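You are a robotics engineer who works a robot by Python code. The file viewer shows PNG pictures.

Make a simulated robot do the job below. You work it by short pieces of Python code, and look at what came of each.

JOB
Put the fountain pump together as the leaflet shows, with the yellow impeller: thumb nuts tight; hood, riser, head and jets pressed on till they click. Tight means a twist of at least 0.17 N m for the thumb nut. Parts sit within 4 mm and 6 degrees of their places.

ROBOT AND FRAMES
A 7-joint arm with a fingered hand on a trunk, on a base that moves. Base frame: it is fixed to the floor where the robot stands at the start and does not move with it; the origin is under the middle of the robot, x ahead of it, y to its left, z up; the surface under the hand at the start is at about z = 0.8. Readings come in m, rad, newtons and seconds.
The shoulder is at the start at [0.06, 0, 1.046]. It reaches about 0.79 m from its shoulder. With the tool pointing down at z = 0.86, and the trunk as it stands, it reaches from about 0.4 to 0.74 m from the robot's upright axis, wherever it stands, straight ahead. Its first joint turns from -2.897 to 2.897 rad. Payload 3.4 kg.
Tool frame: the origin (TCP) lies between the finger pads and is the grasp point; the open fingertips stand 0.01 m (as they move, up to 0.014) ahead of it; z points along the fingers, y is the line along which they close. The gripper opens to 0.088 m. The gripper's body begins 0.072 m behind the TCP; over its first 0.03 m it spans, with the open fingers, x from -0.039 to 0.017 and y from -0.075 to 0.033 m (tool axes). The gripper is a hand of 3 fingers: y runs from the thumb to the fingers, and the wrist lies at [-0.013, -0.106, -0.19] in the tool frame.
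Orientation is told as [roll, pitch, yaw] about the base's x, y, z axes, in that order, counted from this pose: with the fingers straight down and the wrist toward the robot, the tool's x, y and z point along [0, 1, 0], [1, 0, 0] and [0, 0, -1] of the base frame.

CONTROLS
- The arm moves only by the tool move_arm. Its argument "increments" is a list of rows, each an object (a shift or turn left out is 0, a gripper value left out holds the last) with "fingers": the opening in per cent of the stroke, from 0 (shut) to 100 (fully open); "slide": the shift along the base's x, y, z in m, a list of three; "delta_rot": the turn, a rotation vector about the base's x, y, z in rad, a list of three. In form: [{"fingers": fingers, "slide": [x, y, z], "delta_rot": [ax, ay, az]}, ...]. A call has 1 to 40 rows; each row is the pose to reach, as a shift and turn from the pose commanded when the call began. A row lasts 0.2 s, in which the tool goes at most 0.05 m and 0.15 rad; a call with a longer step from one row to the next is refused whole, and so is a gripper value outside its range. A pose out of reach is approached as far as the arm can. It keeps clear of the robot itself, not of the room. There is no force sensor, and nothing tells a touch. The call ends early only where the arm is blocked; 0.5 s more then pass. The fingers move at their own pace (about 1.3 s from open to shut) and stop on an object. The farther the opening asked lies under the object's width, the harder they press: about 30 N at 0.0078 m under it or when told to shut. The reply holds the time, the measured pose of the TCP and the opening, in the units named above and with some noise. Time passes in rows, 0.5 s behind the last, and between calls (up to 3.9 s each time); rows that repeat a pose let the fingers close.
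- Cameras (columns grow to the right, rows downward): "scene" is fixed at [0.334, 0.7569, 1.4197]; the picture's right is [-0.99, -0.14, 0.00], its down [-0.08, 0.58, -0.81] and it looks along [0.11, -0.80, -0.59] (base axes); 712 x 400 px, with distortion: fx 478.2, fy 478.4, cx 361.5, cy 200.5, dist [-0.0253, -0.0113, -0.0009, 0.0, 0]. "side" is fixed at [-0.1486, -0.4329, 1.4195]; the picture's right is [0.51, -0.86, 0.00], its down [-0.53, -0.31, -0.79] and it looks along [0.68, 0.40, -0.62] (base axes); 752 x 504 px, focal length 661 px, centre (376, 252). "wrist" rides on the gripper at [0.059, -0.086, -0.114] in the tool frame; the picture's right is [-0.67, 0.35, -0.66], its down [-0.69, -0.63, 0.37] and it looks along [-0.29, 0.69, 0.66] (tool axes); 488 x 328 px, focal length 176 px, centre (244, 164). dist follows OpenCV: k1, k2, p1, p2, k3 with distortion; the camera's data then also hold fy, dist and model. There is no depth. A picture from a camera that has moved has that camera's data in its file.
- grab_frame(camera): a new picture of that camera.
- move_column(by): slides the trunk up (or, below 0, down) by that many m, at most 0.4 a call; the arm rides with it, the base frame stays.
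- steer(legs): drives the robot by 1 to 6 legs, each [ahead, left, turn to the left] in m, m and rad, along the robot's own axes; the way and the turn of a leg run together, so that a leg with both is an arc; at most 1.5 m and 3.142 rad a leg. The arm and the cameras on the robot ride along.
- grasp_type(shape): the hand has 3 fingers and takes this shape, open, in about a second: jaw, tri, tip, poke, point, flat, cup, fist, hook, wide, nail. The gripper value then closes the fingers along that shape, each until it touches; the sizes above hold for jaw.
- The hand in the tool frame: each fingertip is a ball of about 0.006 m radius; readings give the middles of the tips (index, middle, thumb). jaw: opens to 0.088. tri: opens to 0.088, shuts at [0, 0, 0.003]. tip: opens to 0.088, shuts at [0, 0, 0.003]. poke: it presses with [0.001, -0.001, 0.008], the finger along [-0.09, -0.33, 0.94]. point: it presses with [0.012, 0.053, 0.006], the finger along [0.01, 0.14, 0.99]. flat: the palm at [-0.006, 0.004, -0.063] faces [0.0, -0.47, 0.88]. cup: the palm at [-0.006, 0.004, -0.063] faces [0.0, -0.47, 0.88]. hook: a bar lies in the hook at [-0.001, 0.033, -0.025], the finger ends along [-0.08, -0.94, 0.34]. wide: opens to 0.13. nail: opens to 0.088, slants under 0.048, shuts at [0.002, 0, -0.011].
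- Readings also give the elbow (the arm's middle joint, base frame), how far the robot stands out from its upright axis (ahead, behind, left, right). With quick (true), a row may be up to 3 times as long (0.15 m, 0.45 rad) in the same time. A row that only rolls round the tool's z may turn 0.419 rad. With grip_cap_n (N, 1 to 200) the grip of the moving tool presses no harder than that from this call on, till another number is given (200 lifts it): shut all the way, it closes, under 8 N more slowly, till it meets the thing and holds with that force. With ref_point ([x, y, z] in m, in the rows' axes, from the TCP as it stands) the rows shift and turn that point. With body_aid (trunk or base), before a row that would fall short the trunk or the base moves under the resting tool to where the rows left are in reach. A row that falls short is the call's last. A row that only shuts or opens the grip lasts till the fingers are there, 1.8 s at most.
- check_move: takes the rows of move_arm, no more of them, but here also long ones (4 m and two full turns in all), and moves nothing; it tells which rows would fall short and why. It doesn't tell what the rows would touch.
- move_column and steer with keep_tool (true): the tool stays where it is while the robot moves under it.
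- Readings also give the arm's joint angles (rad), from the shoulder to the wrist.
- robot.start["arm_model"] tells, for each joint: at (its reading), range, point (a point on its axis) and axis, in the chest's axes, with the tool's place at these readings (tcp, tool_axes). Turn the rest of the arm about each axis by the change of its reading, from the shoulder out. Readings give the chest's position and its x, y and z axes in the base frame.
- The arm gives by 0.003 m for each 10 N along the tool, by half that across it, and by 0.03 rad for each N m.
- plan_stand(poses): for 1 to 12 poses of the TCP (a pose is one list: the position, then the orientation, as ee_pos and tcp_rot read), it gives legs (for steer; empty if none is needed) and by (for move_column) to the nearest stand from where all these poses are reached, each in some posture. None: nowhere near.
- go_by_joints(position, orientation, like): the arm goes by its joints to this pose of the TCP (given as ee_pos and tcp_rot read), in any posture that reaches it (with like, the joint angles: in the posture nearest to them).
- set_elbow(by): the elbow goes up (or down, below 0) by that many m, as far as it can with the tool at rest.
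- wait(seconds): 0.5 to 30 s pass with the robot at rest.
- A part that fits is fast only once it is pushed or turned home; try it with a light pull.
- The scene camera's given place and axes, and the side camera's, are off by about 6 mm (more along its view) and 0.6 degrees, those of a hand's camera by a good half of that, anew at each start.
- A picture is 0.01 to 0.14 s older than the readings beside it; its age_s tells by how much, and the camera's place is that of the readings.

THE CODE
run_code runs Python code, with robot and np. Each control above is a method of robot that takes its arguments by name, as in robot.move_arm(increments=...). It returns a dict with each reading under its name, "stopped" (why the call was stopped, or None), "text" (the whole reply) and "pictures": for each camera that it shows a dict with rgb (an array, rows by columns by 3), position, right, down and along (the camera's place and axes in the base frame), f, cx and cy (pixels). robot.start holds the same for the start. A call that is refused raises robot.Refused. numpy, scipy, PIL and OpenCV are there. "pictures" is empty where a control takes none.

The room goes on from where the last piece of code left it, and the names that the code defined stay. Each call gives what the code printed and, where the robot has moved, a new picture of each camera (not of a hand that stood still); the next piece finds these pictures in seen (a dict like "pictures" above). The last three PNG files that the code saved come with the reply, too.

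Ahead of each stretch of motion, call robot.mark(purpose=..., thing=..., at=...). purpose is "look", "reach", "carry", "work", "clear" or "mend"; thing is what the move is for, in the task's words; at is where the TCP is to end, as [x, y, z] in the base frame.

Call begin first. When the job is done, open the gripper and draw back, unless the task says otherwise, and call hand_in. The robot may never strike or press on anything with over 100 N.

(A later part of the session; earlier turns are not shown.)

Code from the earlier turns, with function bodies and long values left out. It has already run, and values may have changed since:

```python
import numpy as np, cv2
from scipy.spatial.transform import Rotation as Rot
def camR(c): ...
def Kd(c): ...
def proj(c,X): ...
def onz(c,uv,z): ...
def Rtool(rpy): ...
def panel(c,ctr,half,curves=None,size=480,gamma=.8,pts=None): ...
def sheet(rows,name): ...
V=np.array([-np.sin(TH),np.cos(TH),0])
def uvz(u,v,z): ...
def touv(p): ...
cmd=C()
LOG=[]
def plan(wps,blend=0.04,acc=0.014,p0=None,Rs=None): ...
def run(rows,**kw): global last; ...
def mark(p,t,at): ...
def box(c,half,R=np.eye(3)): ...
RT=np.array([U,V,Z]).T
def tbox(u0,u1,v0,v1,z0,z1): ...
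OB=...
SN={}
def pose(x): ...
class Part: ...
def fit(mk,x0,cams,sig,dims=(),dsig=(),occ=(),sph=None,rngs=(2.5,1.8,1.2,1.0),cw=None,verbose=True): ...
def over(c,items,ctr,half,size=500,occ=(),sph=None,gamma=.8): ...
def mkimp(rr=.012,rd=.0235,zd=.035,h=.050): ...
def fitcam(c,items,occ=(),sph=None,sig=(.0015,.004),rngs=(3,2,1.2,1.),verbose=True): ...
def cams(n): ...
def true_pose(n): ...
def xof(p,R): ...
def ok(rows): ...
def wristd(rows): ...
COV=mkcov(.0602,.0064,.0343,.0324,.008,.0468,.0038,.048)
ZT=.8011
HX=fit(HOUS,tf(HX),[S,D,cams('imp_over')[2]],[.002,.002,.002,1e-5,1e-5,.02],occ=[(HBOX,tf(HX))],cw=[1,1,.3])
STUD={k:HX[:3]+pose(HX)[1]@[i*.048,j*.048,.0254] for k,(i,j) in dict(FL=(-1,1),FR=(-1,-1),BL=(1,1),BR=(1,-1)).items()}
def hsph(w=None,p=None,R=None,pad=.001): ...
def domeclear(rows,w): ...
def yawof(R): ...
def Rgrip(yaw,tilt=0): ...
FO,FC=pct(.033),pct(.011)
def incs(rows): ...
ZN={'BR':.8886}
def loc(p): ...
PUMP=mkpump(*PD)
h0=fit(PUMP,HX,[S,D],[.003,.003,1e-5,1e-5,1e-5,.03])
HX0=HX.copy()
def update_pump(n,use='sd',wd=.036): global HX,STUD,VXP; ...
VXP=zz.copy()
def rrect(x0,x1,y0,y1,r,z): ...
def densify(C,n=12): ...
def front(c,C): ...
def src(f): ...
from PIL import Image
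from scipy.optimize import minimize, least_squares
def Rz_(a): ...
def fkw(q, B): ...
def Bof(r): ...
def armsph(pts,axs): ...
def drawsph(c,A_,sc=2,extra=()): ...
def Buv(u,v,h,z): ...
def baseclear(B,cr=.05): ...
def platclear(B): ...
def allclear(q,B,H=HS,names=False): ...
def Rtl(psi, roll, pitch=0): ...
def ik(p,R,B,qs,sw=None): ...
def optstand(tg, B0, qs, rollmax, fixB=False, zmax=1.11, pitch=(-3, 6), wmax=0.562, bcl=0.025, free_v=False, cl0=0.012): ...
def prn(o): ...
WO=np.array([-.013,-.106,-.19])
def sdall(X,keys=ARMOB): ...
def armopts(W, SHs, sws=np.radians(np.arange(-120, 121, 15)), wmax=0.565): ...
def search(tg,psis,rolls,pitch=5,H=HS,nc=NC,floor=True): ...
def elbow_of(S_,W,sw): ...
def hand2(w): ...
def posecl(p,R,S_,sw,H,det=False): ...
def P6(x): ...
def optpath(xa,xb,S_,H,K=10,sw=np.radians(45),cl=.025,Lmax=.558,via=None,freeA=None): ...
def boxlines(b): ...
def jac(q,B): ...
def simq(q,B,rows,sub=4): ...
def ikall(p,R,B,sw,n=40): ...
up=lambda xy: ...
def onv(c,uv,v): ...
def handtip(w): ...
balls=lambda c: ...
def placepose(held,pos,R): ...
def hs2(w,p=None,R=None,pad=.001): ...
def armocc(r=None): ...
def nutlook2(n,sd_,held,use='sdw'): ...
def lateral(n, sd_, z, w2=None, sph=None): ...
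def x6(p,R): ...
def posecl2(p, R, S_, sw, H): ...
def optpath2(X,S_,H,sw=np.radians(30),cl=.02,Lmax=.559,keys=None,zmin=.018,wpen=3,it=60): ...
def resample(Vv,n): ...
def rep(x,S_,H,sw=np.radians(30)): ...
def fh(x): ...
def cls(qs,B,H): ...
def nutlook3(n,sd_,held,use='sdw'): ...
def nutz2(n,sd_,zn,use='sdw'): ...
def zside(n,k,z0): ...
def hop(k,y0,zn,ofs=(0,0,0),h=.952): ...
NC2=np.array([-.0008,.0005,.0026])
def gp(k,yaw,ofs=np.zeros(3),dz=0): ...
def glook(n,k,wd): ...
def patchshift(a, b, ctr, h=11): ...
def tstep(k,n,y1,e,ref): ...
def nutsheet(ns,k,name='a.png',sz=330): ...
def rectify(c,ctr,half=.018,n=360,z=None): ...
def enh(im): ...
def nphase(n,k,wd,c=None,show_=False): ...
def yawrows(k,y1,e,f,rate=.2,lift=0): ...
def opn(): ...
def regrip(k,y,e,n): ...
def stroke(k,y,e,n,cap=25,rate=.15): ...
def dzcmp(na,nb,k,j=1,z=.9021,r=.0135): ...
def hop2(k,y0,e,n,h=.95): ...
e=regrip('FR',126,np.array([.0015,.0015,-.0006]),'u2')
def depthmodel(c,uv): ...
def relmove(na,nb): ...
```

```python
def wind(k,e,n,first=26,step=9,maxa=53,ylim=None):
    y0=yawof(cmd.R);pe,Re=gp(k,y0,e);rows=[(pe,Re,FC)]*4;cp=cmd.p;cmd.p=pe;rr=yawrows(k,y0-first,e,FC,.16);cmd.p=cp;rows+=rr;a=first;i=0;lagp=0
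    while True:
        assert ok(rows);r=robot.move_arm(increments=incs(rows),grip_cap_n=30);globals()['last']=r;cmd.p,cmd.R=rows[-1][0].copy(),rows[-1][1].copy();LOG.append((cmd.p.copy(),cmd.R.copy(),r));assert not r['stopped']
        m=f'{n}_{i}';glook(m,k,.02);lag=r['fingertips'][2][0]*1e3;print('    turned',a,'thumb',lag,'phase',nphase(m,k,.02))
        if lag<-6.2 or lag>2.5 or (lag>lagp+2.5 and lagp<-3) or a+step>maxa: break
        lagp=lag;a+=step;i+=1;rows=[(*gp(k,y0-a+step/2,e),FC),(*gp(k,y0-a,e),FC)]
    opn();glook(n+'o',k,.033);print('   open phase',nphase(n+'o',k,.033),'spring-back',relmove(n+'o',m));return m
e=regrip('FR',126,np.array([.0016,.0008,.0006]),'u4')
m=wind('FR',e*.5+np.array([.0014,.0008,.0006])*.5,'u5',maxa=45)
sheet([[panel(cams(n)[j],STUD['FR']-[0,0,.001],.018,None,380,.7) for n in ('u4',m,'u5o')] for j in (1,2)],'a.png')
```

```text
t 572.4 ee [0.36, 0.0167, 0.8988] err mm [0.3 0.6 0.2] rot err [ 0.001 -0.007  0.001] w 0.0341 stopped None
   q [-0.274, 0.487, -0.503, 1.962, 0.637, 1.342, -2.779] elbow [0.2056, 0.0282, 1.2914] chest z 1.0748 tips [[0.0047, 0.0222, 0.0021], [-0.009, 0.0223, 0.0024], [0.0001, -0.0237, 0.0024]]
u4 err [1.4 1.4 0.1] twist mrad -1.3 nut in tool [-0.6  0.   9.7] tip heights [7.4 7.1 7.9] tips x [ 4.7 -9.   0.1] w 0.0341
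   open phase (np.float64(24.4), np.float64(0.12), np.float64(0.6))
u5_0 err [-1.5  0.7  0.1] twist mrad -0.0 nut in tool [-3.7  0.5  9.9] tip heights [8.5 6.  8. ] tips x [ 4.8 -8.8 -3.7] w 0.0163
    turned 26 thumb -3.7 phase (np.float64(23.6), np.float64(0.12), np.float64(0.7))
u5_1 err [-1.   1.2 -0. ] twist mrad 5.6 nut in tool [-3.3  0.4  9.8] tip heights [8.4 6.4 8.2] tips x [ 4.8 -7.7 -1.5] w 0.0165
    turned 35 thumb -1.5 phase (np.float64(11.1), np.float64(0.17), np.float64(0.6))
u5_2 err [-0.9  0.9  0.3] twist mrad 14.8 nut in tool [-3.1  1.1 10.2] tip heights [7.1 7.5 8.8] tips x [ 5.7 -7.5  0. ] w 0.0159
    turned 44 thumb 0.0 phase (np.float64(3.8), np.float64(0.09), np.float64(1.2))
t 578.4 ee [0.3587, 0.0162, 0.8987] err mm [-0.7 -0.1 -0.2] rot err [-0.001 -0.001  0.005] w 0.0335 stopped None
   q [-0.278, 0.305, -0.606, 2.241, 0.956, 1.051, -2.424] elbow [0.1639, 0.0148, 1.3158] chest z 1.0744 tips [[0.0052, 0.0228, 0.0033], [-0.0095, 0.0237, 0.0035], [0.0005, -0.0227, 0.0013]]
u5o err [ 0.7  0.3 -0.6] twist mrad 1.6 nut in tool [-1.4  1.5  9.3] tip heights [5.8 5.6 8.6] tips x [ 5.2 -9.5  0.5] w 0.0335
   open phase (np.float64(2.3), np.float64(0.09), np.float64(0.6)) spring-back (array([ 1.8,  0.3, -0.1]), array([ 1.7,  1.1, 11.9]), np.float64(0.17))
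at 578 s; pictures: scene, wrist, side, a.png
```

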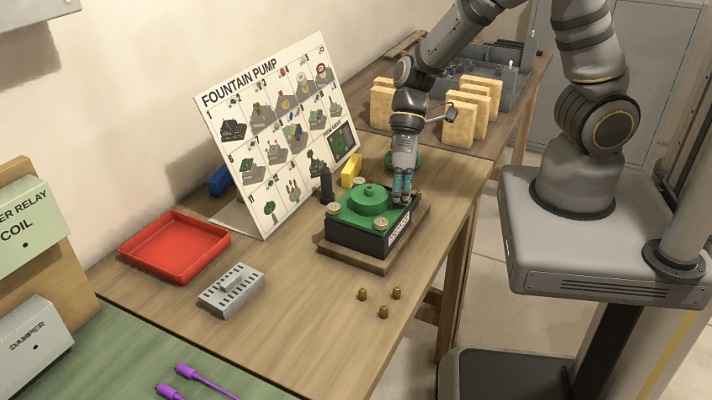

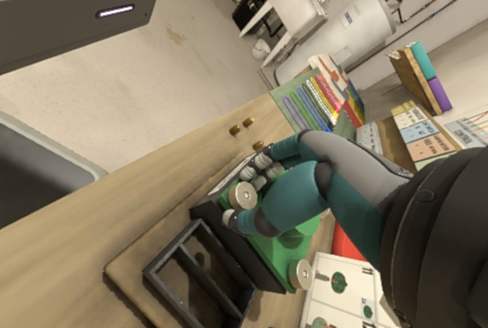

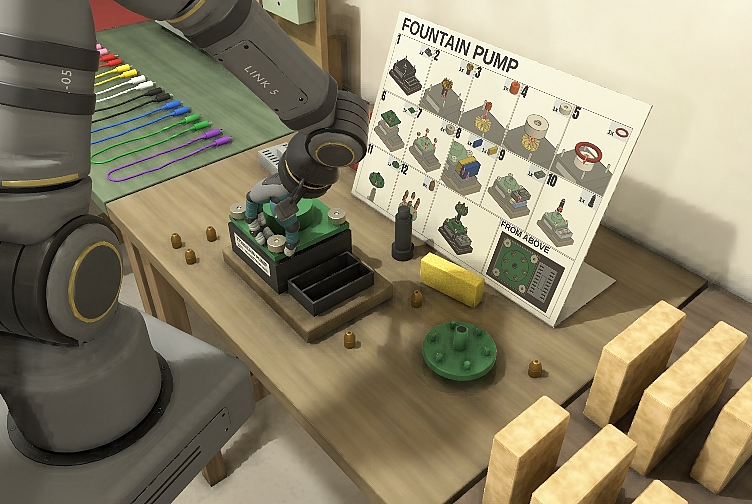

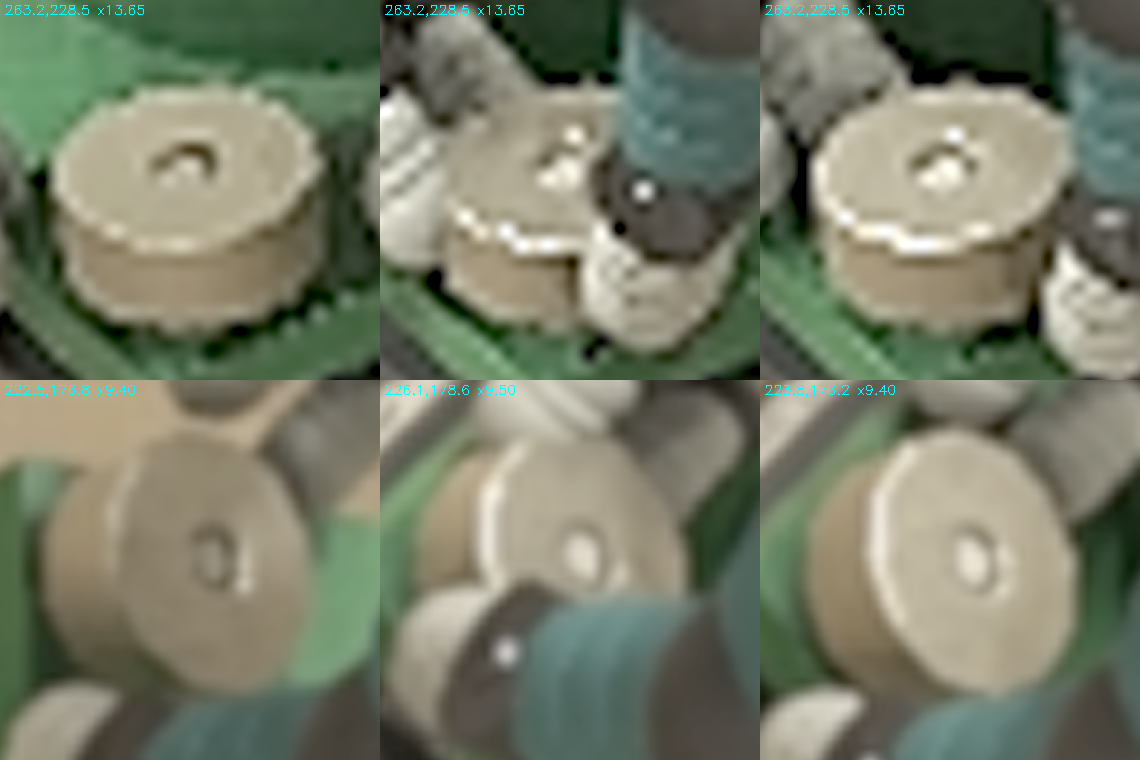

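```python
def twist(n):
    w2=SN[n]['w2'];w=cams(n)[2];Rw=camR(w2).T@camR(w)@true_pose(n)[1];R=SN[n]['R']
    return 1e3*(.5*Rot.from_matrix(Rw@R.T).as_rotvec()[2]+.5*Rot.from_matrix(Rtool(SN[n]['r']['tcp_rot'])@R.T).as_rotvec()[2])
print([(n,round(twist(n),1)) for n in ('t6','t7','t7o','t8','t9','t9o','t10','t11','t11o','u0','u1','u1o','u2','u3','u3o','u4','u5_0','u5_1','u5_2','u5o')])
def wind(k,e,n,ref,first=20,step=9,maxa=56,lim=8.5):
    y0=yawof(cmd.R);pe,Re=gp(k,y0,e);rows=[(pe,Re,FC)]*4;cp=cmd.p;cmd.p=pe;rr=yawrows(k,y0-first,e,FC,.14);cmd.p=cp;rows+=rr;a=first;i=0;b0=twist(ref)
    while True:
        assert ok(rows);r=robot.move_arm(increments=incs(rows),grip_cap_n=30);globals()['last']=r;cmd.p,cmd.R=rows[-1][0].copy(),rows[-1][1].copy();LOG.append((cmd.p.copy(),cmd.R.copy(),r));assert not r['stopped']
        m=f'{n}_{i}';glook(m,k,.02);lag=r['fingertips'][2][0]*1e3;tw=twist(m)-b0;print('    turned',a,'twist',round(tw,1),'thumb',round(lag,1),'phase',nphase(m,k,.02))
        if tw>lim or lag>3.5 or a+step>maxa: break
        a+=step;i+=1;rows=[(*gp(k,y0-a+step/2,e),FC),(*gp(k,y0-a,e),FC)]
    opn();glook(n+'o',k,.033);sb=relmove(n+'o',m);print('   open phase',nphase(n+'o',k,.033),'spring-back',sb);return m,sb[1][2]
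e=hop2('BR',60,np.array([.001,.0008,.0003]),'v0',h=.94)
m,sb=wind('BR',e*.8,'v1','v0',maxa=65)
sheet([[panel(cams(n)[j],STUD['BR']-[0,0,.001],.018,None,380,.7) for n in ('v0',m,'v1o')] for j in (1,2)],'a.png')
```

```text
[('t6', np.float64(-0.8)), ('t7', np.float64(-3.4)), ('t7o', np.float64(-0.6)), ('t8', np.float64(-4.3)), ('t9', np.float64(-1.2)), ('t9o', np.float64(-4.1)), ('t10', np.float64(-3.2)), ('t11', np.float64(0.2)), ('t11o', np.float64(-3.0)), ('u0', np.float64(-4.6)), ('u1', np.float64(0.7)), ('u1o', np.float64(-0.4)), ('u2', np.float64(-1.2)), ('u3', np.float64(4.1)), ('u3o', np.float64(-3.4)), ('u4', np.float64(-0.2)), ('u5_0', np.float64(1.8)), ('u5_1', np.float64(5.7)), ('u5_2', np.float64(13.8)), ('u5o', np.float64(3.2))]
8 dome 6.0 (np.float64(0.313), np.float64(0.37))
t 580.5 ee [0.4492, -0.0175, 0.8997] err mm [-0.8 -1.7  0.8] rot err [-0.003  0.002 -0.004] w 0.0335 stopped None
   q [-0.225, 0.489, -0.613, 1.997, 1.161, 1.002, -2.164] elbow [0.2077, 0.0151, 1.29] chest z 1.0747 tips [[0.0057, 0.0222, 0.0037], [-0.0095, 0.0225, 0.0048], [0.0005, -0.0227, 0.0013]]
v0 err [-0.1 -1.   0.5] twist mrad -2.5 nut in tool [-1.   2.8 10.6] tip heights [6.5 5.3 9.8] tips x [ 5.7 -9.5  0.5] w 0.0335
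   open phase (np.float64(15.8), np.float64(0.11), np.float64(0.5)) [np.float64(0.88856), np.float64(0.88857)]
v1_0 err [-1.3  0.4 -0.3] twist mrad 0.6 nut in tool [-2.5  0.8  9.7] tip heights [7.8 6.8 8.3] tips x [  4.6 -10.2   0. ] w 0.0174
    turned 20 twist 4.1 thumb 0.0 phase (np.float64(25.9), np.float64(0.2), np.float64(0.5))
v1_1 err [-1.6  1.1 -0.3] twist mrad 0.3 nut in tool [-3.3  0.9  9.6] tip heights [8.7 7.1 7.6] tips x [ 7.3 -9.4 -2.1] w 0.0164
    turned 29 twist 2.9 thumb -2.1 phase (np.float64(27.3), np.float64(0.11), np.float64(1.1))
v1_2 err [-0.9  1.1  0.1] twist mrad 2.4 nut in tool [-2.9  0.7 10. ] tip heights [7.8 7.5 8. ] tips x [ 6.3 -9.4 -2.1] w 0.0164
    turned 38 twist 7.0 thumb -2.1 phase (np.float64(20.3), np.float64(0.16), np.float64(0.7))
v1_3 err [-0.5  1.   0.1] twist mrad 2.6 nut in tool [-2.7  0.6 10.1] tip heights [7.8 6.2 6.9] tips x [ 6.3 -8.1 -1.9] w 0.0172
    turned 47 twist 6.7 thumb -1.9 phase (np.float64(12.7), np.float64(0.16), np.float64(0.7))
v1_4 err [-0.8  0.9  0.4] twist mrad 3.7 nut in tool [-2.6  1.3 10.3] tip heights [8.1 8.3 8.2] tips x [ 6.3 -9.2 -0.7] w 0.0174
    turned 56 twist 8.3 thumb -0.7 phase (np.float64(3.6), np.float64(0.07), np.float64(2.1))
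v1_5 err [-0.6  1.3  0.2] twist mrad 4.5 nut in tool [-2.9  1.4 10.1] tip heights [7.8 8.1 8. ] tips x [ 6.3 -9.2 -0.7] w 0.0174
    turned 65 twist 8.2 thumb -0.7 phase (np.float64(25.6), np.float64(0.11), np.float64(1.4))
t 588.8 ee [0.451, -0.0133, 0.8989] err mm [-0.6  0.1  0.1] rot err [-0.001  0.002  0.   ] w 0.0338 stopped None
   q [-0.469, 0.218, -0.555, 2.334, 1.653, 0.084, -1.58] elbow [0.1435, 0.0255, 1.3225] chest z 1.0745 tips [[0.005, 0.0216, 0.0021], [-0.0102, 0.0225, 0.003], [-0.0001, -0.0229, 0.002]]
v1o err [0.  0.2 0.2] twist mrad -2.8 nut in tool [-1.8  0.7 10.2] tip heights [7.6 6.6 8.7] tips x [  5.  -10.2  -0.1] w 0.0338
   open phase (np.float64(20.4), np.float64(0.13), np.float64(0.7)) spring-back (array([ 0.5, -0.5,  0.3]), array([0.5, 1.1, 7.2]), np.float64(0.07))
at 589 s; pictures: scene, wrist, side, a.png
```

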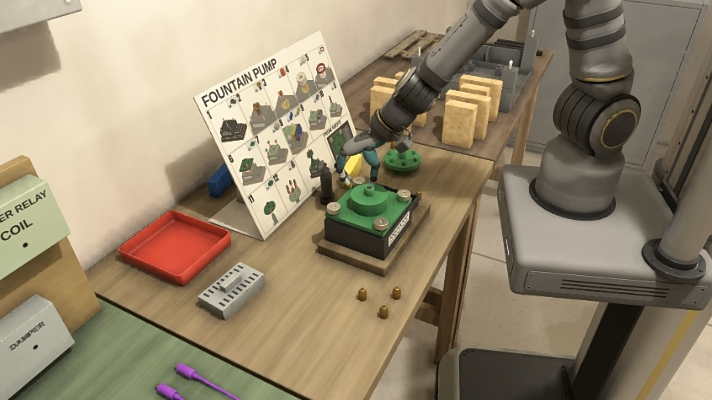

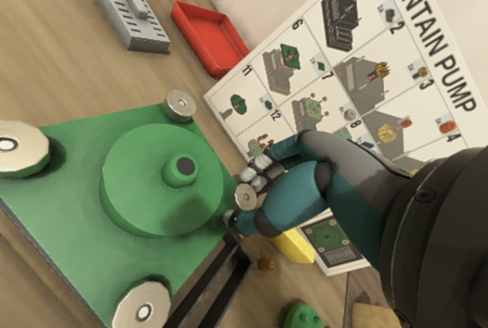

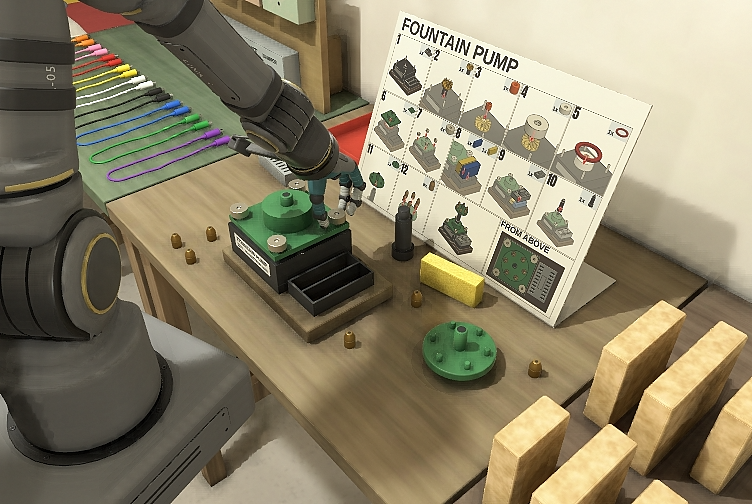

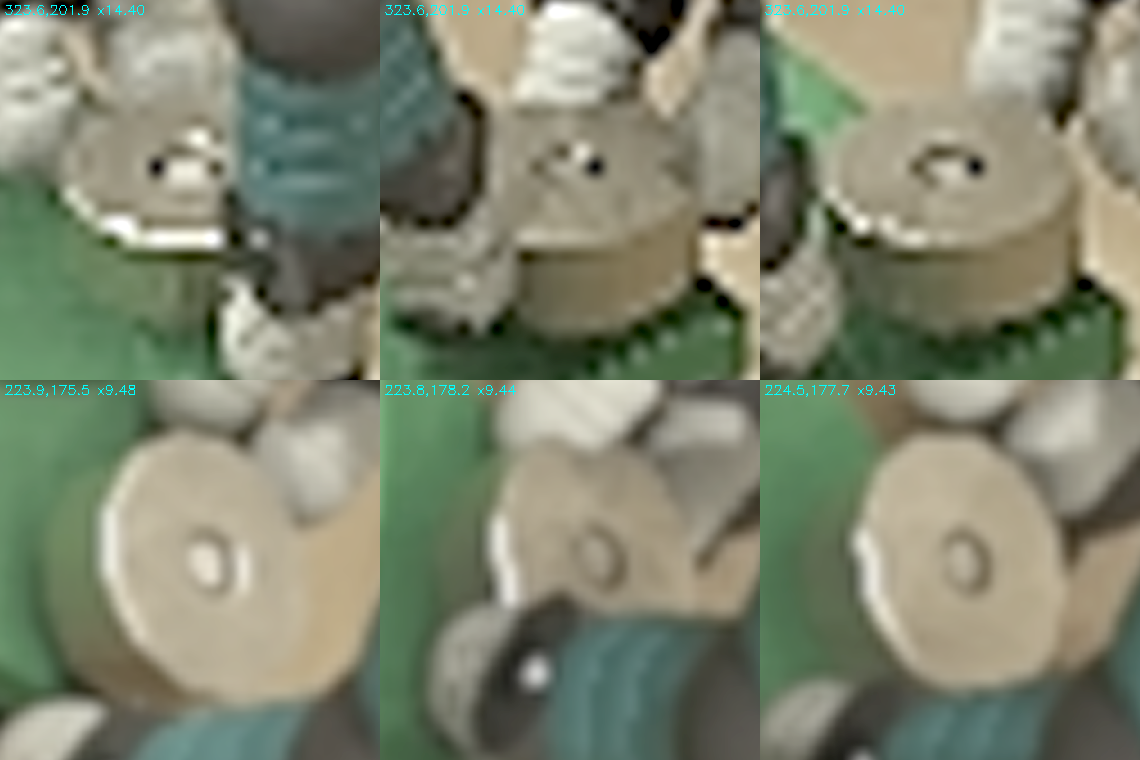

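```python
e=regrip('BR',60,np.array([-.0003,.0003,.0003]),'v2')
m,sb=wind('BR',e*.5+np.array([0,.0002,.0002])*.5,'v3','v2',first=22,step=10,maxa=52,lim=9.5)
```

```text
t 590.6 ee [0.452, -0.0165, 0.8993] err mm [ 0.7 -1.2  0.4] rot err [0.    0.003 0.003] w 0.0346 stopped None
   q [-0.209, 0.492, -0.595, 1.986, 1.155, 1.002, -2.161] elbow [0.2038, 0.0188, 1.2917] chest z 1.0742 tips [[0.005, 0.0216, 0.0021], [-0.0103, 0.0224, 0.003], [-0.0001, -0.0229, 0.002]]
v2 err [ 0.7 -0.6 -0.3] twist mrad 2.9 nut in tool [0.5 0.9 9.8] tip heights [7.4 6.3 8.3] tips x [  5.  -10.3  -0.1] w 0.0346
   open phase (np.float64(23.7), np.float64(0.1), np.float64(0.7))
v3_0 err [-1.4  1.8 -0.2] twist mrad 6.0 nut in tool [-3.5  0.8 10.2] tip heights [7.2 6.9 8.8] tips x [ 4.9 -9.7 -5.2] w 0.017
    turned 22 twist 5.1 thumb -5.2 phase (np.float64(23.2), np.float64(0.11), np.float64(1.0))
v3_1 err [-1.4  2.   0.1] twist mrad 12.0 nut in tool [-3.6  1.2 10.5] tip heights [7.5 7.2 9. ] tips x [ 4.9 -9.5 -2.6] w 0.0171
    turned 32 twist 9.3 thumb -2.6 phase (np.float64(16.1), np.float64(0.1), np.float64(1.1))
v3_2 err [ 2.5  5.  -0.4] twist mrad 4.5 nut in tool [-5.2 -3.  10.1] tip heights [ 8.6  8.  14.1] tips x [ 6.1 -8.7  9.7] w 0.0119
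    turned 42 twist 3.4 thumb 9.7 phase (np.float64(14.0), np.float64(0.1), np.float64(0.8))
t 597.3 ee [0.4509, -0.0129, 0.9004] err mm [0.  1.3 1.2] rot err [-0.007  0.003 -0.   ] w 0.0338 stopped None
   q [-0.367, 0.271, -0.59, 2.274, 1.452, 0.421, -1.792] elbow [0.1547, 0.022, 1.3174] chest z 1.0741 tips [[0.0049, 0.0217, 0.0035], [-0.0097, 0.0218, 0.0027], [-0.0005, -0.0231, 0.0035]]
v3o err [0.9 1.6 0.1] twist mrad -0.7 nut in tool [-2.4 -0.3 10.5] tip heights [6.5 7.3 7.6] tips x [ 4.9 -9.7 -0.5] w 0.0338
   open phase (np.float64(12.8), np.float64(0.13), np.float64(0.6)) spring-back (array([3.1, 3.4, 0.5]), array([ 3.1, -0.6,  7.7]), np.float64(0.17))
at 597 s; pictures: scene, wrist, side
```

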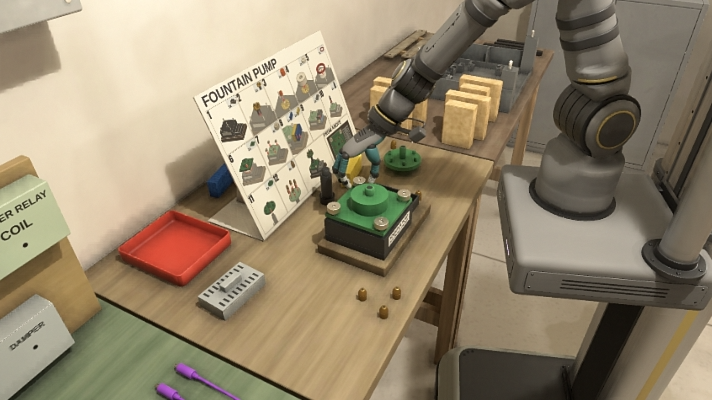

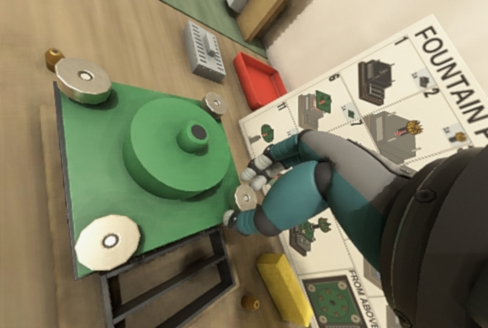

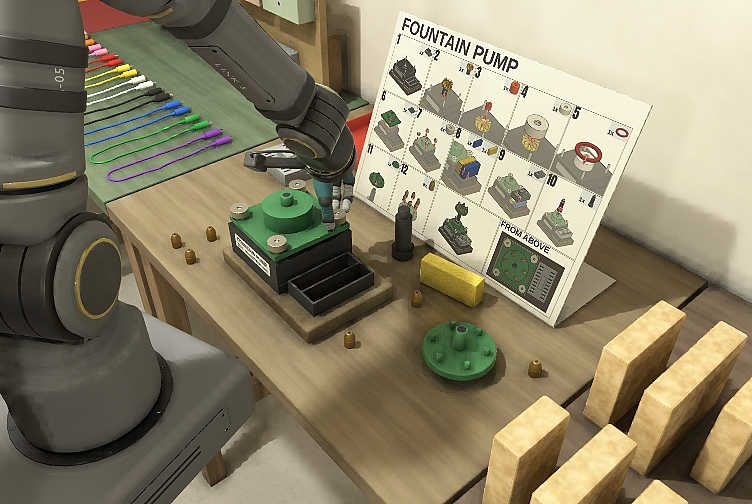

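```python
update_pump('v3o',wd=.033)
e=hop2('FL',80,np.array([.0005,.0008,.0002]),'w0')
m,sb=wind('FL',e*.8,'w1','w0',first=20,step=9,maxa=74,lim=8.5)
```

```text
pump moved [-0.2 -0.6] -0.18 total [-1.3 -2.4] 0.43
14 dome 6.0 (np.float64(0.306), np.float64(0.332))
t 600.4 ee [0.3938, 0.1071, 0.9004] err mm [0.8 0.7 1.4] rot err [-0.004 -0.    -0.003] w 0.0334 stopped None
   q [-0.48, 0.337, -0.511, 2.175, 1.098, 0.908, -2.211] elbow [0.1678, 0.0399, 1.3119] chest z 1.0751 tips [[0.0049, 0.0217, 0.0035], [-0.0097, 0.0218, 0.0027], [-0.0005, -0.0231, 0.0035]]
w0 err [1.7 1.2 0.5] twist mrad -6.5 nut in tool [ 0.3 -0.  10.7] tip heights [6.8 7.6 7.6] tips x [ 4.9 -9.7 -0.5] w 0.0334
   open phase (np.float64(25.3), np.float64(0.12), np.float64(0.6)) [np.float64(0.88903), np.float64(0.88869)]
w1_0 err [-0.2  1.3 -0.7] twist mrad 2.8 nut in tool [-2.3  1.1  9.3] tip heights [7.3 5.6 7.9] tips x [ 4.6 -9.3 -2.8] w 0.0171
    turned 20 twist 8.6 thumb -2.8 phase (np.float64(18.4), np.float64(0.14), np.float64(0.7))
t 604.2 ee [0.3921, 0.1066, 0.8996] err mm [0.  0.1 0.8] rot err [ 0.001  0.005 -0.003] w 0.0343 stopped None
   q [-0.515, 0.225, -0.506, 2.321, 1.253, 0.667, -2.056] elbow [0.1424, 0.0314, 1.3221] chest z 1.0743 tips [[0.005, 0.0239, 0.0025], [-0.0095, 0.022, 0.0035], [-0.0012, -0.0223, 0.0022]]
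w1o err [ 1.1  0.9 -0.3] twist mrad -4.2 nut in tool [-1.1  0.9  9.7] tip heights [6.8 5.8 7.8] tips x [ 5.  -9.5 -1.2] w 0.0343
   open phase (np.float64(19.3), np.float64(0.12), np.float64(0.6)) spring-back (array([ 2. , -0.5,  0.5]), array([1.3, 2.2, 7.7]), np.float64(0.19))
at 604 s; pictures: scene, wrist, side
```

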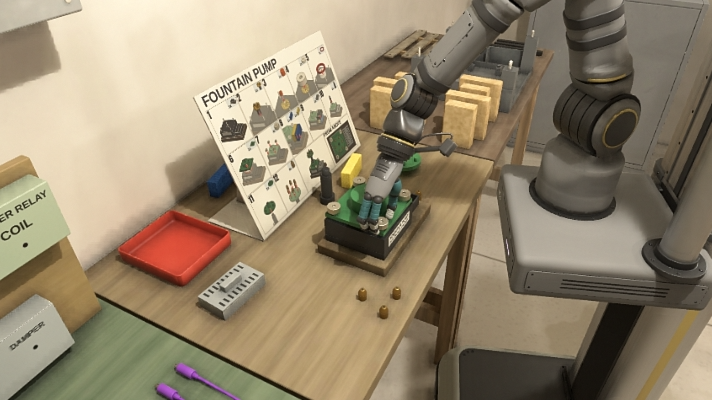

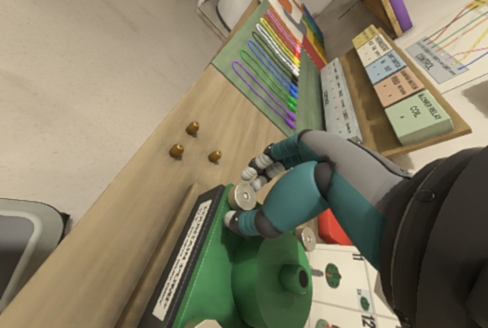

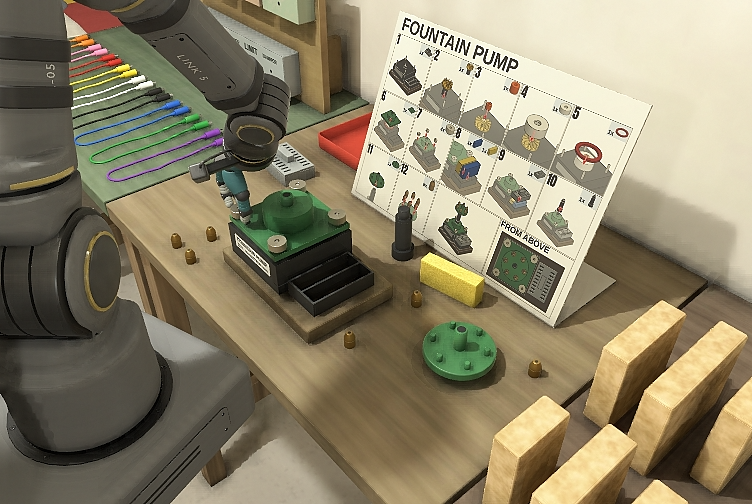

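```python
m,sb=wind('FL',np.array([.0011,.0009,-.0003]),'w2','w1o',first=24,step=6,maxa=42,lim=9.5)
print('--- BL')
e=hop2('BL',75,np.array([.001,.001,.0002]),'x0',h=.94)
m,sb=wind('BL',e*.8,'x1','x0',first=22,step=7,maxa=57,lim=9.5)
```

```text
w2_0 err [ 0.4  1.  -0.5] twist mrad -0.4 nut in tool [-1.3  1.1 10.2] tip heights [6.6 7.7 8.2] tips x [ 4.7 -7.4 -2.1] w 0.017
    turned 24 twist 4.4 thumb -2.1 phase (np.float64(9.9), np.float64(0.07), np.float64(1.5))
w2_1 err [0.2 0.  0.1] twist mrad 2.6 nut in tool [-0.4  1.8 10.8] tip heights [8.1 8.4 8.9] tips x [ 6.8 -7.4 -2.1] w 0.0167
    turned 30 twist 6.8 thumb -2.1 phase (np.float64(8.2), np.float64(0.13), np.float64(0.7))
w2_2 err [0.6 0.3 0.4] twist mrad 5.4 nut in tool [-0.4  1.3 11.1] tip heights [7.9 8.8 8.5] tips x [ 6.1 -9.3 -1.3] w 0.0168
    turned 36 twist 9.0 thumb -1.3 phase (np.float64(5.5), np.float64(0.15), np.float64(0.8))
w2_3 err [ 1.1 -0.6  0. ] twist mrad 10.6 nut in tool [ 0.6  1.1 10.7] tip heights [7.5 8.1 8.1] tips x [ 6.1 -8.8 -1.3] w 0.0169
    turned 42 twist 14.5 thumb -1.3 phase (np.float64(1.4), np.float64(0.15), np.float64(0.8))
t 611.3 ee [0.3938, 0.1074, 0.9016] err mm [1.2 0.2 2.1] rot err [0.    0.005 0.003] w 0.0342 stopped None
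   q [-0.689, 0.065, -0.45, 2.499, 2.086, 0.08, -2.135] elbow [0.1055, 0.0218, 1.3341] chest z 1.0743 tips [[0.0052, 0.022, 0.0036], [-0.0106, 0.022, 0.0027], [0.0, -0.0235, 0.0021]]
w2o err [1.9 0.8 0.7] twist mrad 5.4 nut in tool [-0.5 -0.  11.4] tip heights [7.4 8.2 9.8] tips x [  5.2 -10.6   0. ] w 0.0342
   open phase (np.float64(0.3), np.float64(0.13), np.float64(0.5)) spring-back (array([-1. , -0.9,  1.1]), array([-1.1,  0.8,  6.6]), np.float64(0.28))
--- BL
13 dome 7.0 (np.float64(0.249), np.float64(0.411))
t 615.5 ee [0.4832, 0.0746, 0.8996] err mm [0.6 1.3 0.6] rot err [ 0.002 -0.001 -0.003] w 0.0345 stopped None
   q [-0.62, 0.742, -0.876, 1.798, 1.337, 1.229, -2.175] elbow [0.231, 0.0945, 1.2529] chest z 1.0744 tips [[0.0052, 0.022, 0.0036], [-0.0101, 0.0232, 0.0027], [-0.0003, -0.0231, 0.0017]]
x0 err [1.2 1.7 0.1] twist mrad -4.9 nut in tool [-0.8 -0.1 10.3] tip heights [6.4 7.2 9. ] tips x [  5.2 -10.1  -0.3] w 0.0345
   open phase (np.float64(0.2), np.float64(0.15), np.float64(0.6)) [np.float64(0.88838), np.float64(0.8883)]
x1_0 err [-1.4  3.2 -0.8] twist mrad 11.5 nut in tool [-3.8  0.5  9.5] tip heights [6.9 6.7 7.6] tips x [ 4.8 -9.9 -4.3] w 0.0169
    turned 22 twist 13.2 thumb -4.3 phase (np.float64(24.6), np.float64(0.03), np.float64(4.7))
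t 619.9 ee [0.4823, 0.0747, 0.8988] err mm [-0.4  1.4 -0.3] rot err [-0.007 -0.001 -0.001] w 0.0349 stopped None
   q [-0.764, 0.653, -0.951, 1.981, 1.477, 0.979, -1.976] elbow [0.2018, 0.1032, 1.2687] chest z 1.0752 tips [[0.0051, 0.0228, 0.0032], [-0.0088, 0.0223, 0.0037], [-0.0003, -0.0238, 0.002]]
x1o err [ 0.4  1.2 -1.1] twist mrad 0.2 nut in tool [-1.2  1.   9.2] tip heights [5.6 5.  7.7] tips x [ 5.1 -8.8 -0.3] w 0.0349
   open phase (np.float64(2.5), np.float64(0.12), np.float64(0.8)) spring-back (array([ 3.4, -0.3, -0.4]), array([2.3, 2.4, 8.9]), np.float64(0.24))
at 620 s; pictures: scene, wrist, side
```

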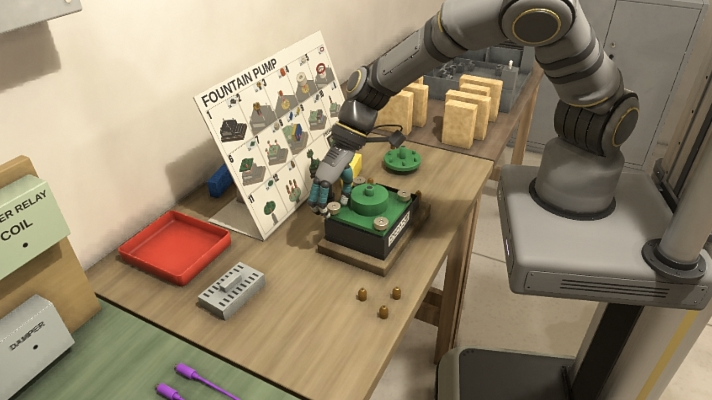

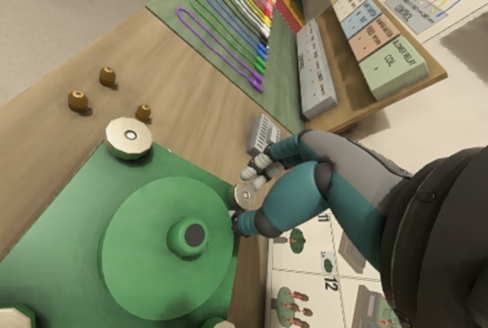

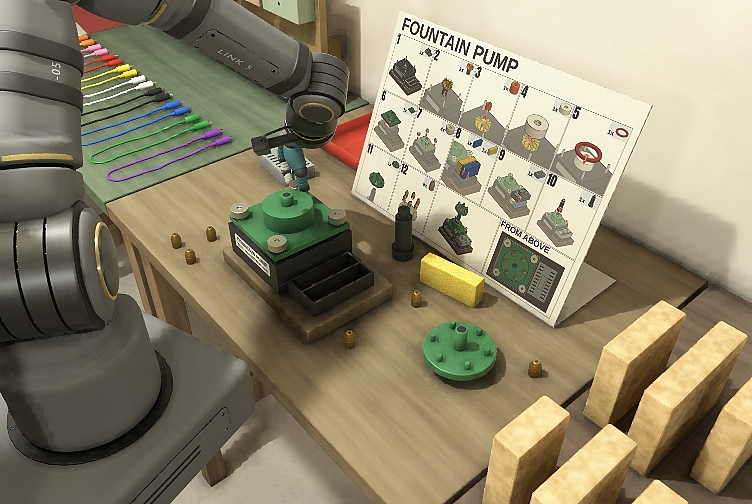

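```python
update_pump('x1o',wd=.035)
for k in ZN: ZN[k]=.8887
mksp=lambda L=.085,T=.022,H=.04: Part(boxes=[((0,0,H/2),(L/2,T/2,H/2))])
csY=[cams('c0')[0],cams('c0')[1],cams('a1')[2],cams('b3')[2]]
c=csY[1];tp=[onz(c,np.array(p)/2,ZT+.04) for p in ((857,506),(840,520),(952,572),(969,558))];print(np.round(tp,4))
ctr=np.mean(tp,0);dv=(tp[0]+tp[1]-tp[2]-tp[3]);x0=np.r_[ctr[:2],ZT,0,0,np.arctan2(dv[1],dv[0])]
YS=fit(mksp,x0,csY,[.003,.003,1e-5,1e-5,1e-5,.05],dims=(.085,.022,.04),dsig=(.005,.003,.003),rngs=(3,2,1.2,1))
YSP=mksp(*YS[6:]);YX=YS[:6]
# blue
csB=[cams('c0')[0],cams('a9')[2],cams('b0')[2]]
IMP2=mkimp();I2=np.r_[uvz(.765,.055,ZT),0,0,0]
I2=fit(IMP2,I2,[cams('a9')[2],cams('b0')[2],cams('a2')[2]],[.005,.005,.001],rngs=(4,2.5,1.5,1));print(touv(I2[:3]))
LEAF=(Part(boxes=[((0,0,0),tuple(OB['leaflet'][1]))]),xof(OB['leaflet'][0],OB['leaflet'][2]))
x0=np.r_[uvz(.768,.163,ZT),0,0,np.radians(90-19+10)]
BS=fit(mksp,x0,csB,[.004,.004,.001,1e-5,1e-5,.08],dims=tuple(YS[6:]),dsig=(.003,.003,.002),occ=[(IMP2,I2),LEAF],rngs=(4,3,2,1.2,1));print(touv(BS[:3]),np.degrees(BS[5])+19)
BSP=mksp(*BS[6:]);BXs=BS[:6]
sheet([[over(c,[(YSP,YX)],YX[:3]+[0,0,.02],.06,360) for c in csY],[over(c,[(BSP,BXs),(IMP2,I2)],BXs[:3]+[0,0,.02],.08,360,occ=[LEAF],gamma=.6) for c in csB]+[panel(cams('a1')[2],uvz(.61,.09,.915),.05,None,360)]],'a.png')
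```

```text
pump moved [-0.  -0.1] -0.06 total [-1.3 -2.4] 0.36
[[ 0.5084 -0.1296  0.8411]
 [ 0.4886 -0.1266  0.8411]
 [ 0.4784 -0.2157  0.8411]
 [ 0.4972 -0.2197  0.8411]]
fit [ 0.495  -0.1731  0.8011] tilt [-0.  -0.  82.1] dims [0.09   0.0217 0.0394] sd mm [0.15 0.13 0.01] [0.  0.  0.2] n [122, 206, 138, 132]
fit [ 0.7398 -0.1988  0.8025] tilt [-0. -0. -0.] dims [] sd mm [0.56 0.52 0.38] [0. 0. 0.] n [30, 25, 36]
[0.7642 0.0529 0.8025]
fit [ 0.7807 -0.0971  0.8013] tilt [-0.  -0.  83.5] dims [0.091  0.0213 0.04  ] sd mm [0.26 0.34 0.41] [0.  0.  0.3] n [74, 87, 95]
[0.7698 0.1624 0.8013] 102.47667629086854
at 620 s; pictures: a.png
```

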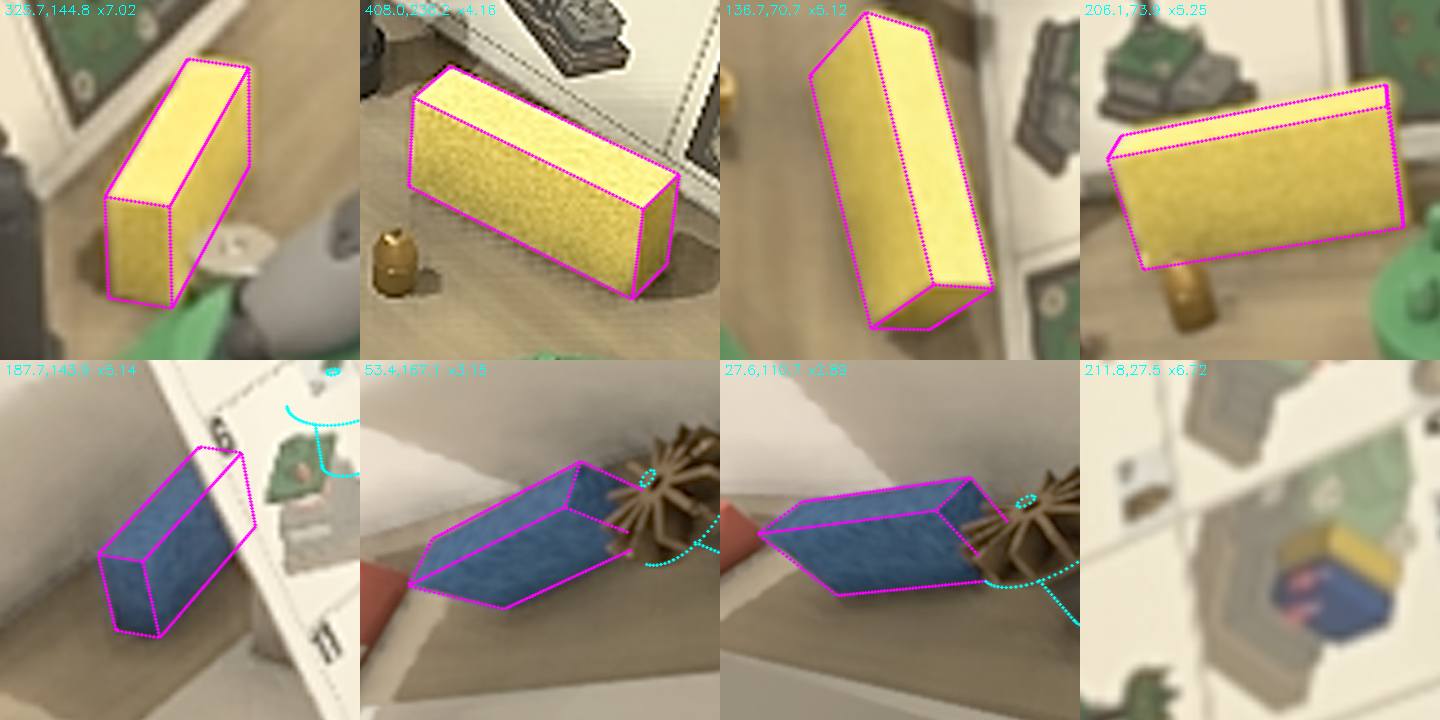

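```python
def mkfb(a=.0498,y0=-.0669,y1=-.1259,zr=-.027,t=.003,ym=-.0964,td=.003):
    zf=-.054;h=(zr-zf)/2;zc=(zr+zf)/2
    return Part(boxes=[((0,y0-t/2,zc),(a,t/2,h)),((0,y1+t/2,zc),(a,t/2,h)),((0,ym,zc),(a-t,td/2,h)),((a-t/2,(y0+y1)/2,zc),(t/2,(y0-y1)/2-t,h)),((-a+t/2,(y0+y1)/2,zc),(t/2,(y0-y1)/2-t,h))])
HB_=Part(boxes=[((0,0,-.0255),(.0618,.0618,.0255))])
HXp=HX+(h0-HX0);print(HX,HXp,h0-HX0)
def wcam(n,hx=None):
    s,d,w=cams(n);return SN[n].get('w2') or fitcam(w,[(COV,VXP),(PUMP,HXp)],(),hsph(.033,SN[n]['p'],SN[n]['R']),verbose=False)
csF=[cams('x1o')[1],wcam('v3o'),wcam('u5o'),wcam('l0')]
csF=[cams('w2o')[1],wcam('v3o'),wcam('v1o')]
FBz=fit(mkfb,HXp,csF,[1e-5]*6,dims=(.0498,-.0669,-.1259,-.027,.003,-.0964,.003),dsig=(.001,.002,.002,.001,.0005,.002,.0005),occ=[(HB_,HXp),(COV,VXP)],rngs=(2,1.5,1))
FB=mkfb(*FBz[6:]);ctr=HXp[:3]+pose(HXp)[1]@[0,-.096,-.03]
sheet([[over(c,[(FB,HXp)],ctr,.07,600,occ=[(HB_,HXp),(COV,VXP)],gamma=.55) for c in csF[:2]],[panel(csF[0],ctr,.07,None,600,.55),over(wcam('l0'),[(FB,HXp+(.0003,.0006,0,0,0,.004))],ctr,.07,600,occ=[(HB_,HXp),(COV,VXP)],gamma=.55)]],'a.png')
```

```text
[ 0.4229  0.0458  0.875  -0.      0.     -0.3519] [ 0.423   0.0458  0.875  -0.      0.     -0.3508] [ 0.0001  0.     -0.     -0.     -0.      0.0011]
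fit [0.423  0.0458 0.875 ] tilt [ -0.    0.  -20.1] dims [ 0.05   -0.0669 -0.1258 -0.0274  0.0029 -0.0965  0.003 ] sd mm [0.01 0.01 0.01] [0. 0. 0.] n [512, 496, 238]
at 620 s; pictures: a.png
```

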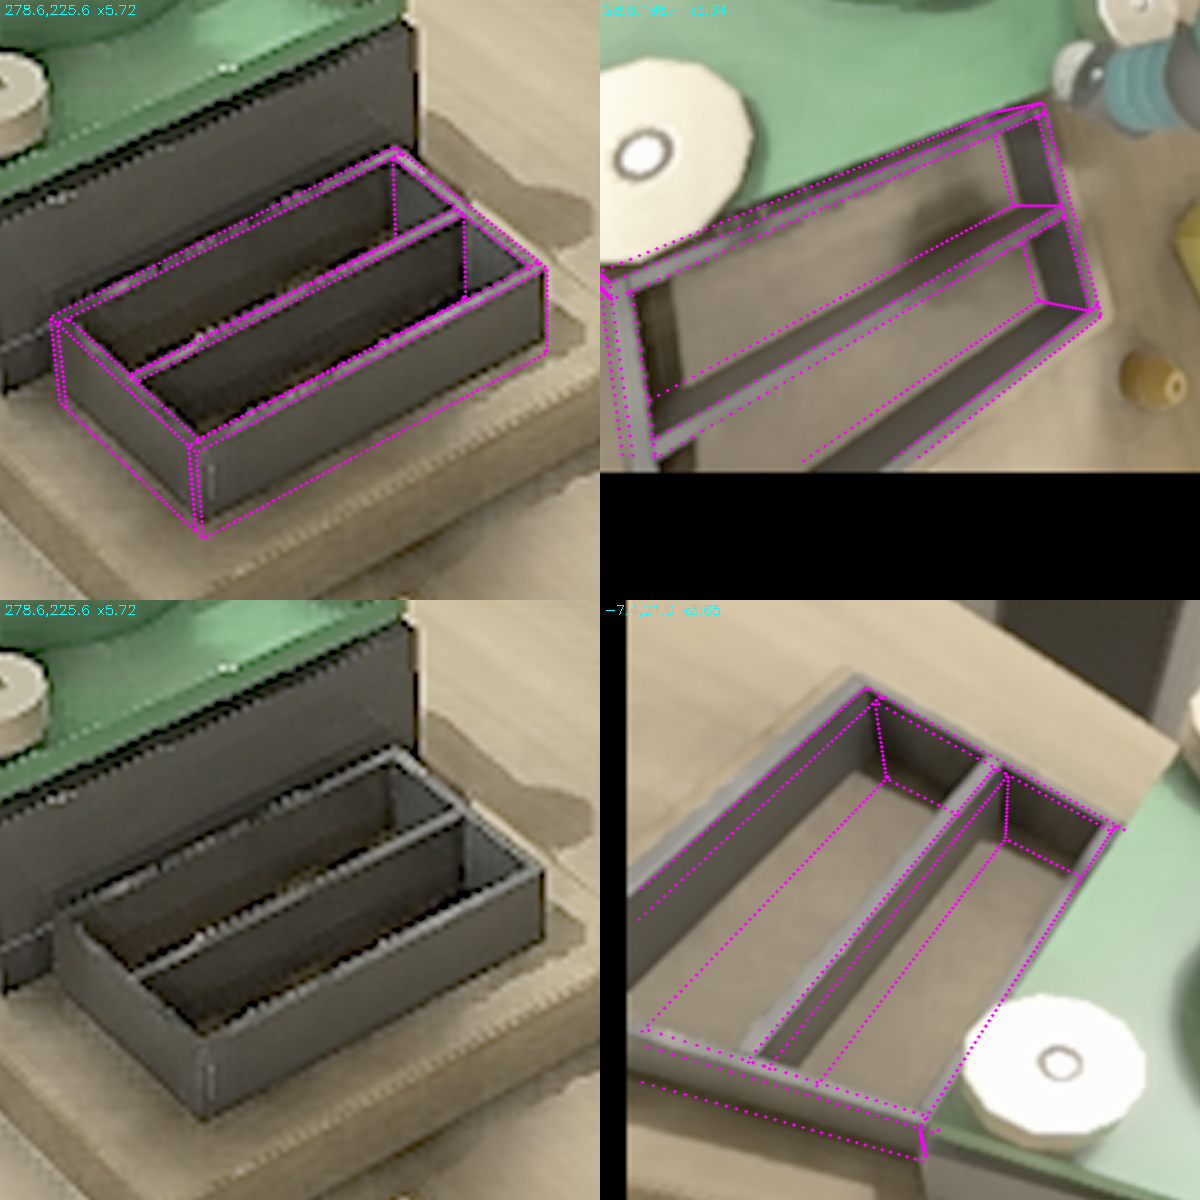

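```python
FBd=FBz[6:];SLOT={'in':-.0824,'out':-.1105};ZFL=.824
def obox(x,L,T,H): return box(x[:3]+[0,0,H/2],[L/2,T/2,H/2],pose(x)[1])
OB['ysp']=obox(YX,*YS[6:]);OB['imp2']=box(I2[:3]+[0,0,.026],[.024,.024,.026],RT)
# hood, first rough fit for the obstacle list
s,d,w=cams('c0')
hp=[onz(s,np.array(p)/2,z_) for p,z_ in (((397,592),.826),((446,624),.826),((529,549),.826),((481,524),.826))];print(touv(np.array(hp)).round(3))
c_=np.mean(hp,0);dv=hp[2]+hp[3]-hp[0]-hp[1];OB['hood']=box([c_[0],c_[1],.822],[.056,.036,.022],Rz_(np.arctan2(dv[1],dv[0])))
ARMOB=['leaflet','strut','strut2','wall','blocks','tray','panel','pump','nozzle','riser','head','ysp','imp2','hood']
ex=sum([boxlines(OB[k]) for k in ('leaflet','tray','panel','hood','strut')],[]);Image.fromarray(drawsph(s,[],3,ex)[150:1100,0:1300]).save('s.png')
HJ=hand2(.036);eL=pose(BXs)[1][:,0];eL*=np.sign(eL@V);psi0=np.degrees(BXs[5])+19-90;out=[]
KL=['leaflet','strut','strut2','wall','tray','panel','imp2','hood','bplate']
SHL=[uvz(.19,.21,1.076),uvz(.16,.21,1.076),uvz(.13,.25,1.076),uvz(.10,.2,1.076)]
for si,Sh in enumerate(SHL):
  for sg in (0,.01,.02,.03):
    best=None
    for dpsi in (0,-6,-12,-20):
      for pit in (-10,-5,0,5,10):
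        for ro in range(-66,-29,3):
            R=Rtl(psi0+dpsi,ro,pit);p=BXs[:3]+eL*sg+[0,0,.029]-R@NC2
            if np.linalg.norm(p+R@WO-Sh)>.562: continue
            L,X,r=posecl2(p,R,Sh,np.radians(-25),HJ);c=min((sdall(X,KL)-r).min(),(X[:,2]-r).min()-ZT)
            out.append((si,sg,dpsi,pit,ro,c,L))
out=np.array(out)
for si in range(len(SHL)):
  for sg in (0,.01,.02,.03):
    o=[]
    for dpsi in (0,-6,-12,-20):
        m=out[(out[:,0]==si)&(out[:,1]==sg)&(out[:,2]==dpsi)]
        if len(m): k=m[m[:,5].argmax()];o.append((int(dpsi),int(k[3]),int(k[4]),float(round(k[5],3))))
    print(si,sg,o)
```

```text
[[0.564 0.463 0.826]
 [0.504 0.471 0.826]
 [0.496 0.371 0.826]
 [0.554 0.365 0.826]]
0 0 [(0, 10, -66, -0.011), (-6, 10, -63, 0.003), (-12, 10, -60, 0.005), (-20, 5, -54, 0.004)]
0 0.01 [(0, 10, -66, -0.002), (-6, 10, -60, 0.005), (-12, 10, -57, 0.007), (-20, 0, -51, 0.007)]
0 0.02 [(0, 10, -60, 0.001), (-6, 10, -57, 0.011), (-12, 5, -54, 0.01), (-20, -5, -45, 0.01)]
0 0.03 [(0, 10, -57, 0.005), (-6, 10, -54, 0.013), (-12, 5, -51, 0.012), (-20, -5, -45, 0.013)]
1 0 [(0, 10, -66, -0.009), (-6, 10, -63, 0.001), (-12, 10, -60, 0.005), (-20, 5, -54, 0.004)]
1 0.01 [(0, 10, -66, 0.0), (-6, 10, -60, 0.005), (-12, 10, -57, 0.007), (-20, 0, -51, 0.007)]
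1 0.02 [(0, 10, -60, 0.003), (-6, 10, -57, 0.01), (-12, 5, -54, 0.01), (-20, 0, -48, 0.009)]
1 0.03 [(0, 10, -57, 0.005), (-6, 10, -54, 0.012), (-12, 5, -51, 0.012), (-20, -5, -45, 0.013)]
2 0 [(0, 10, -66, -0.006), (-6, 10, -63, 0.002), (-12, 5, -57, 0.001), (-20, -5, -51, 0.002)]
2 0.01 [(0, 10, -66, 0.0), (-6, 10, -60, 0.005), (-12, 5, -54, 0.004), (-20, -5, -48, 0.006)]
2 0.02 [(0, 10, -60, 0.001), (-6, 10, -57, 0.009), (-12, 5, -54, 0.01), (-20, -5, -48, 0.009)]
2 0.03 [(0, 10, -60, 0.004), (-6, 10, -57, 0.012), (-12, 5, -51, 0.012), (-20, -5, -45, 0.013)]
3 0 [(0, 0, -66, -0.013), (-6, -10, -57, -0.017), (-12, -10, -45, -0.032), (-20, -10, -30, -0.041)]
3 0.01 [(0, 0, -66, -0.004), (-6, -5, -54, -0.014), (-12, -10, -45, -0.023), (-20, -10, -30, -0.042)]
3 0.02 [(0, 0, -60, -0.009), (-6, -5, -54, -0.006), (-12, -10, -45, -0.013), (-20, -10, -33, -0.033)]
3 0.03 [(0, 0, -57, -0.006), (-6, -5, -54, -0.005), (-12, -10, -45, -0.007), (-20, -10, -33, -0.023)]
at 620 s; pictures: s.png
```

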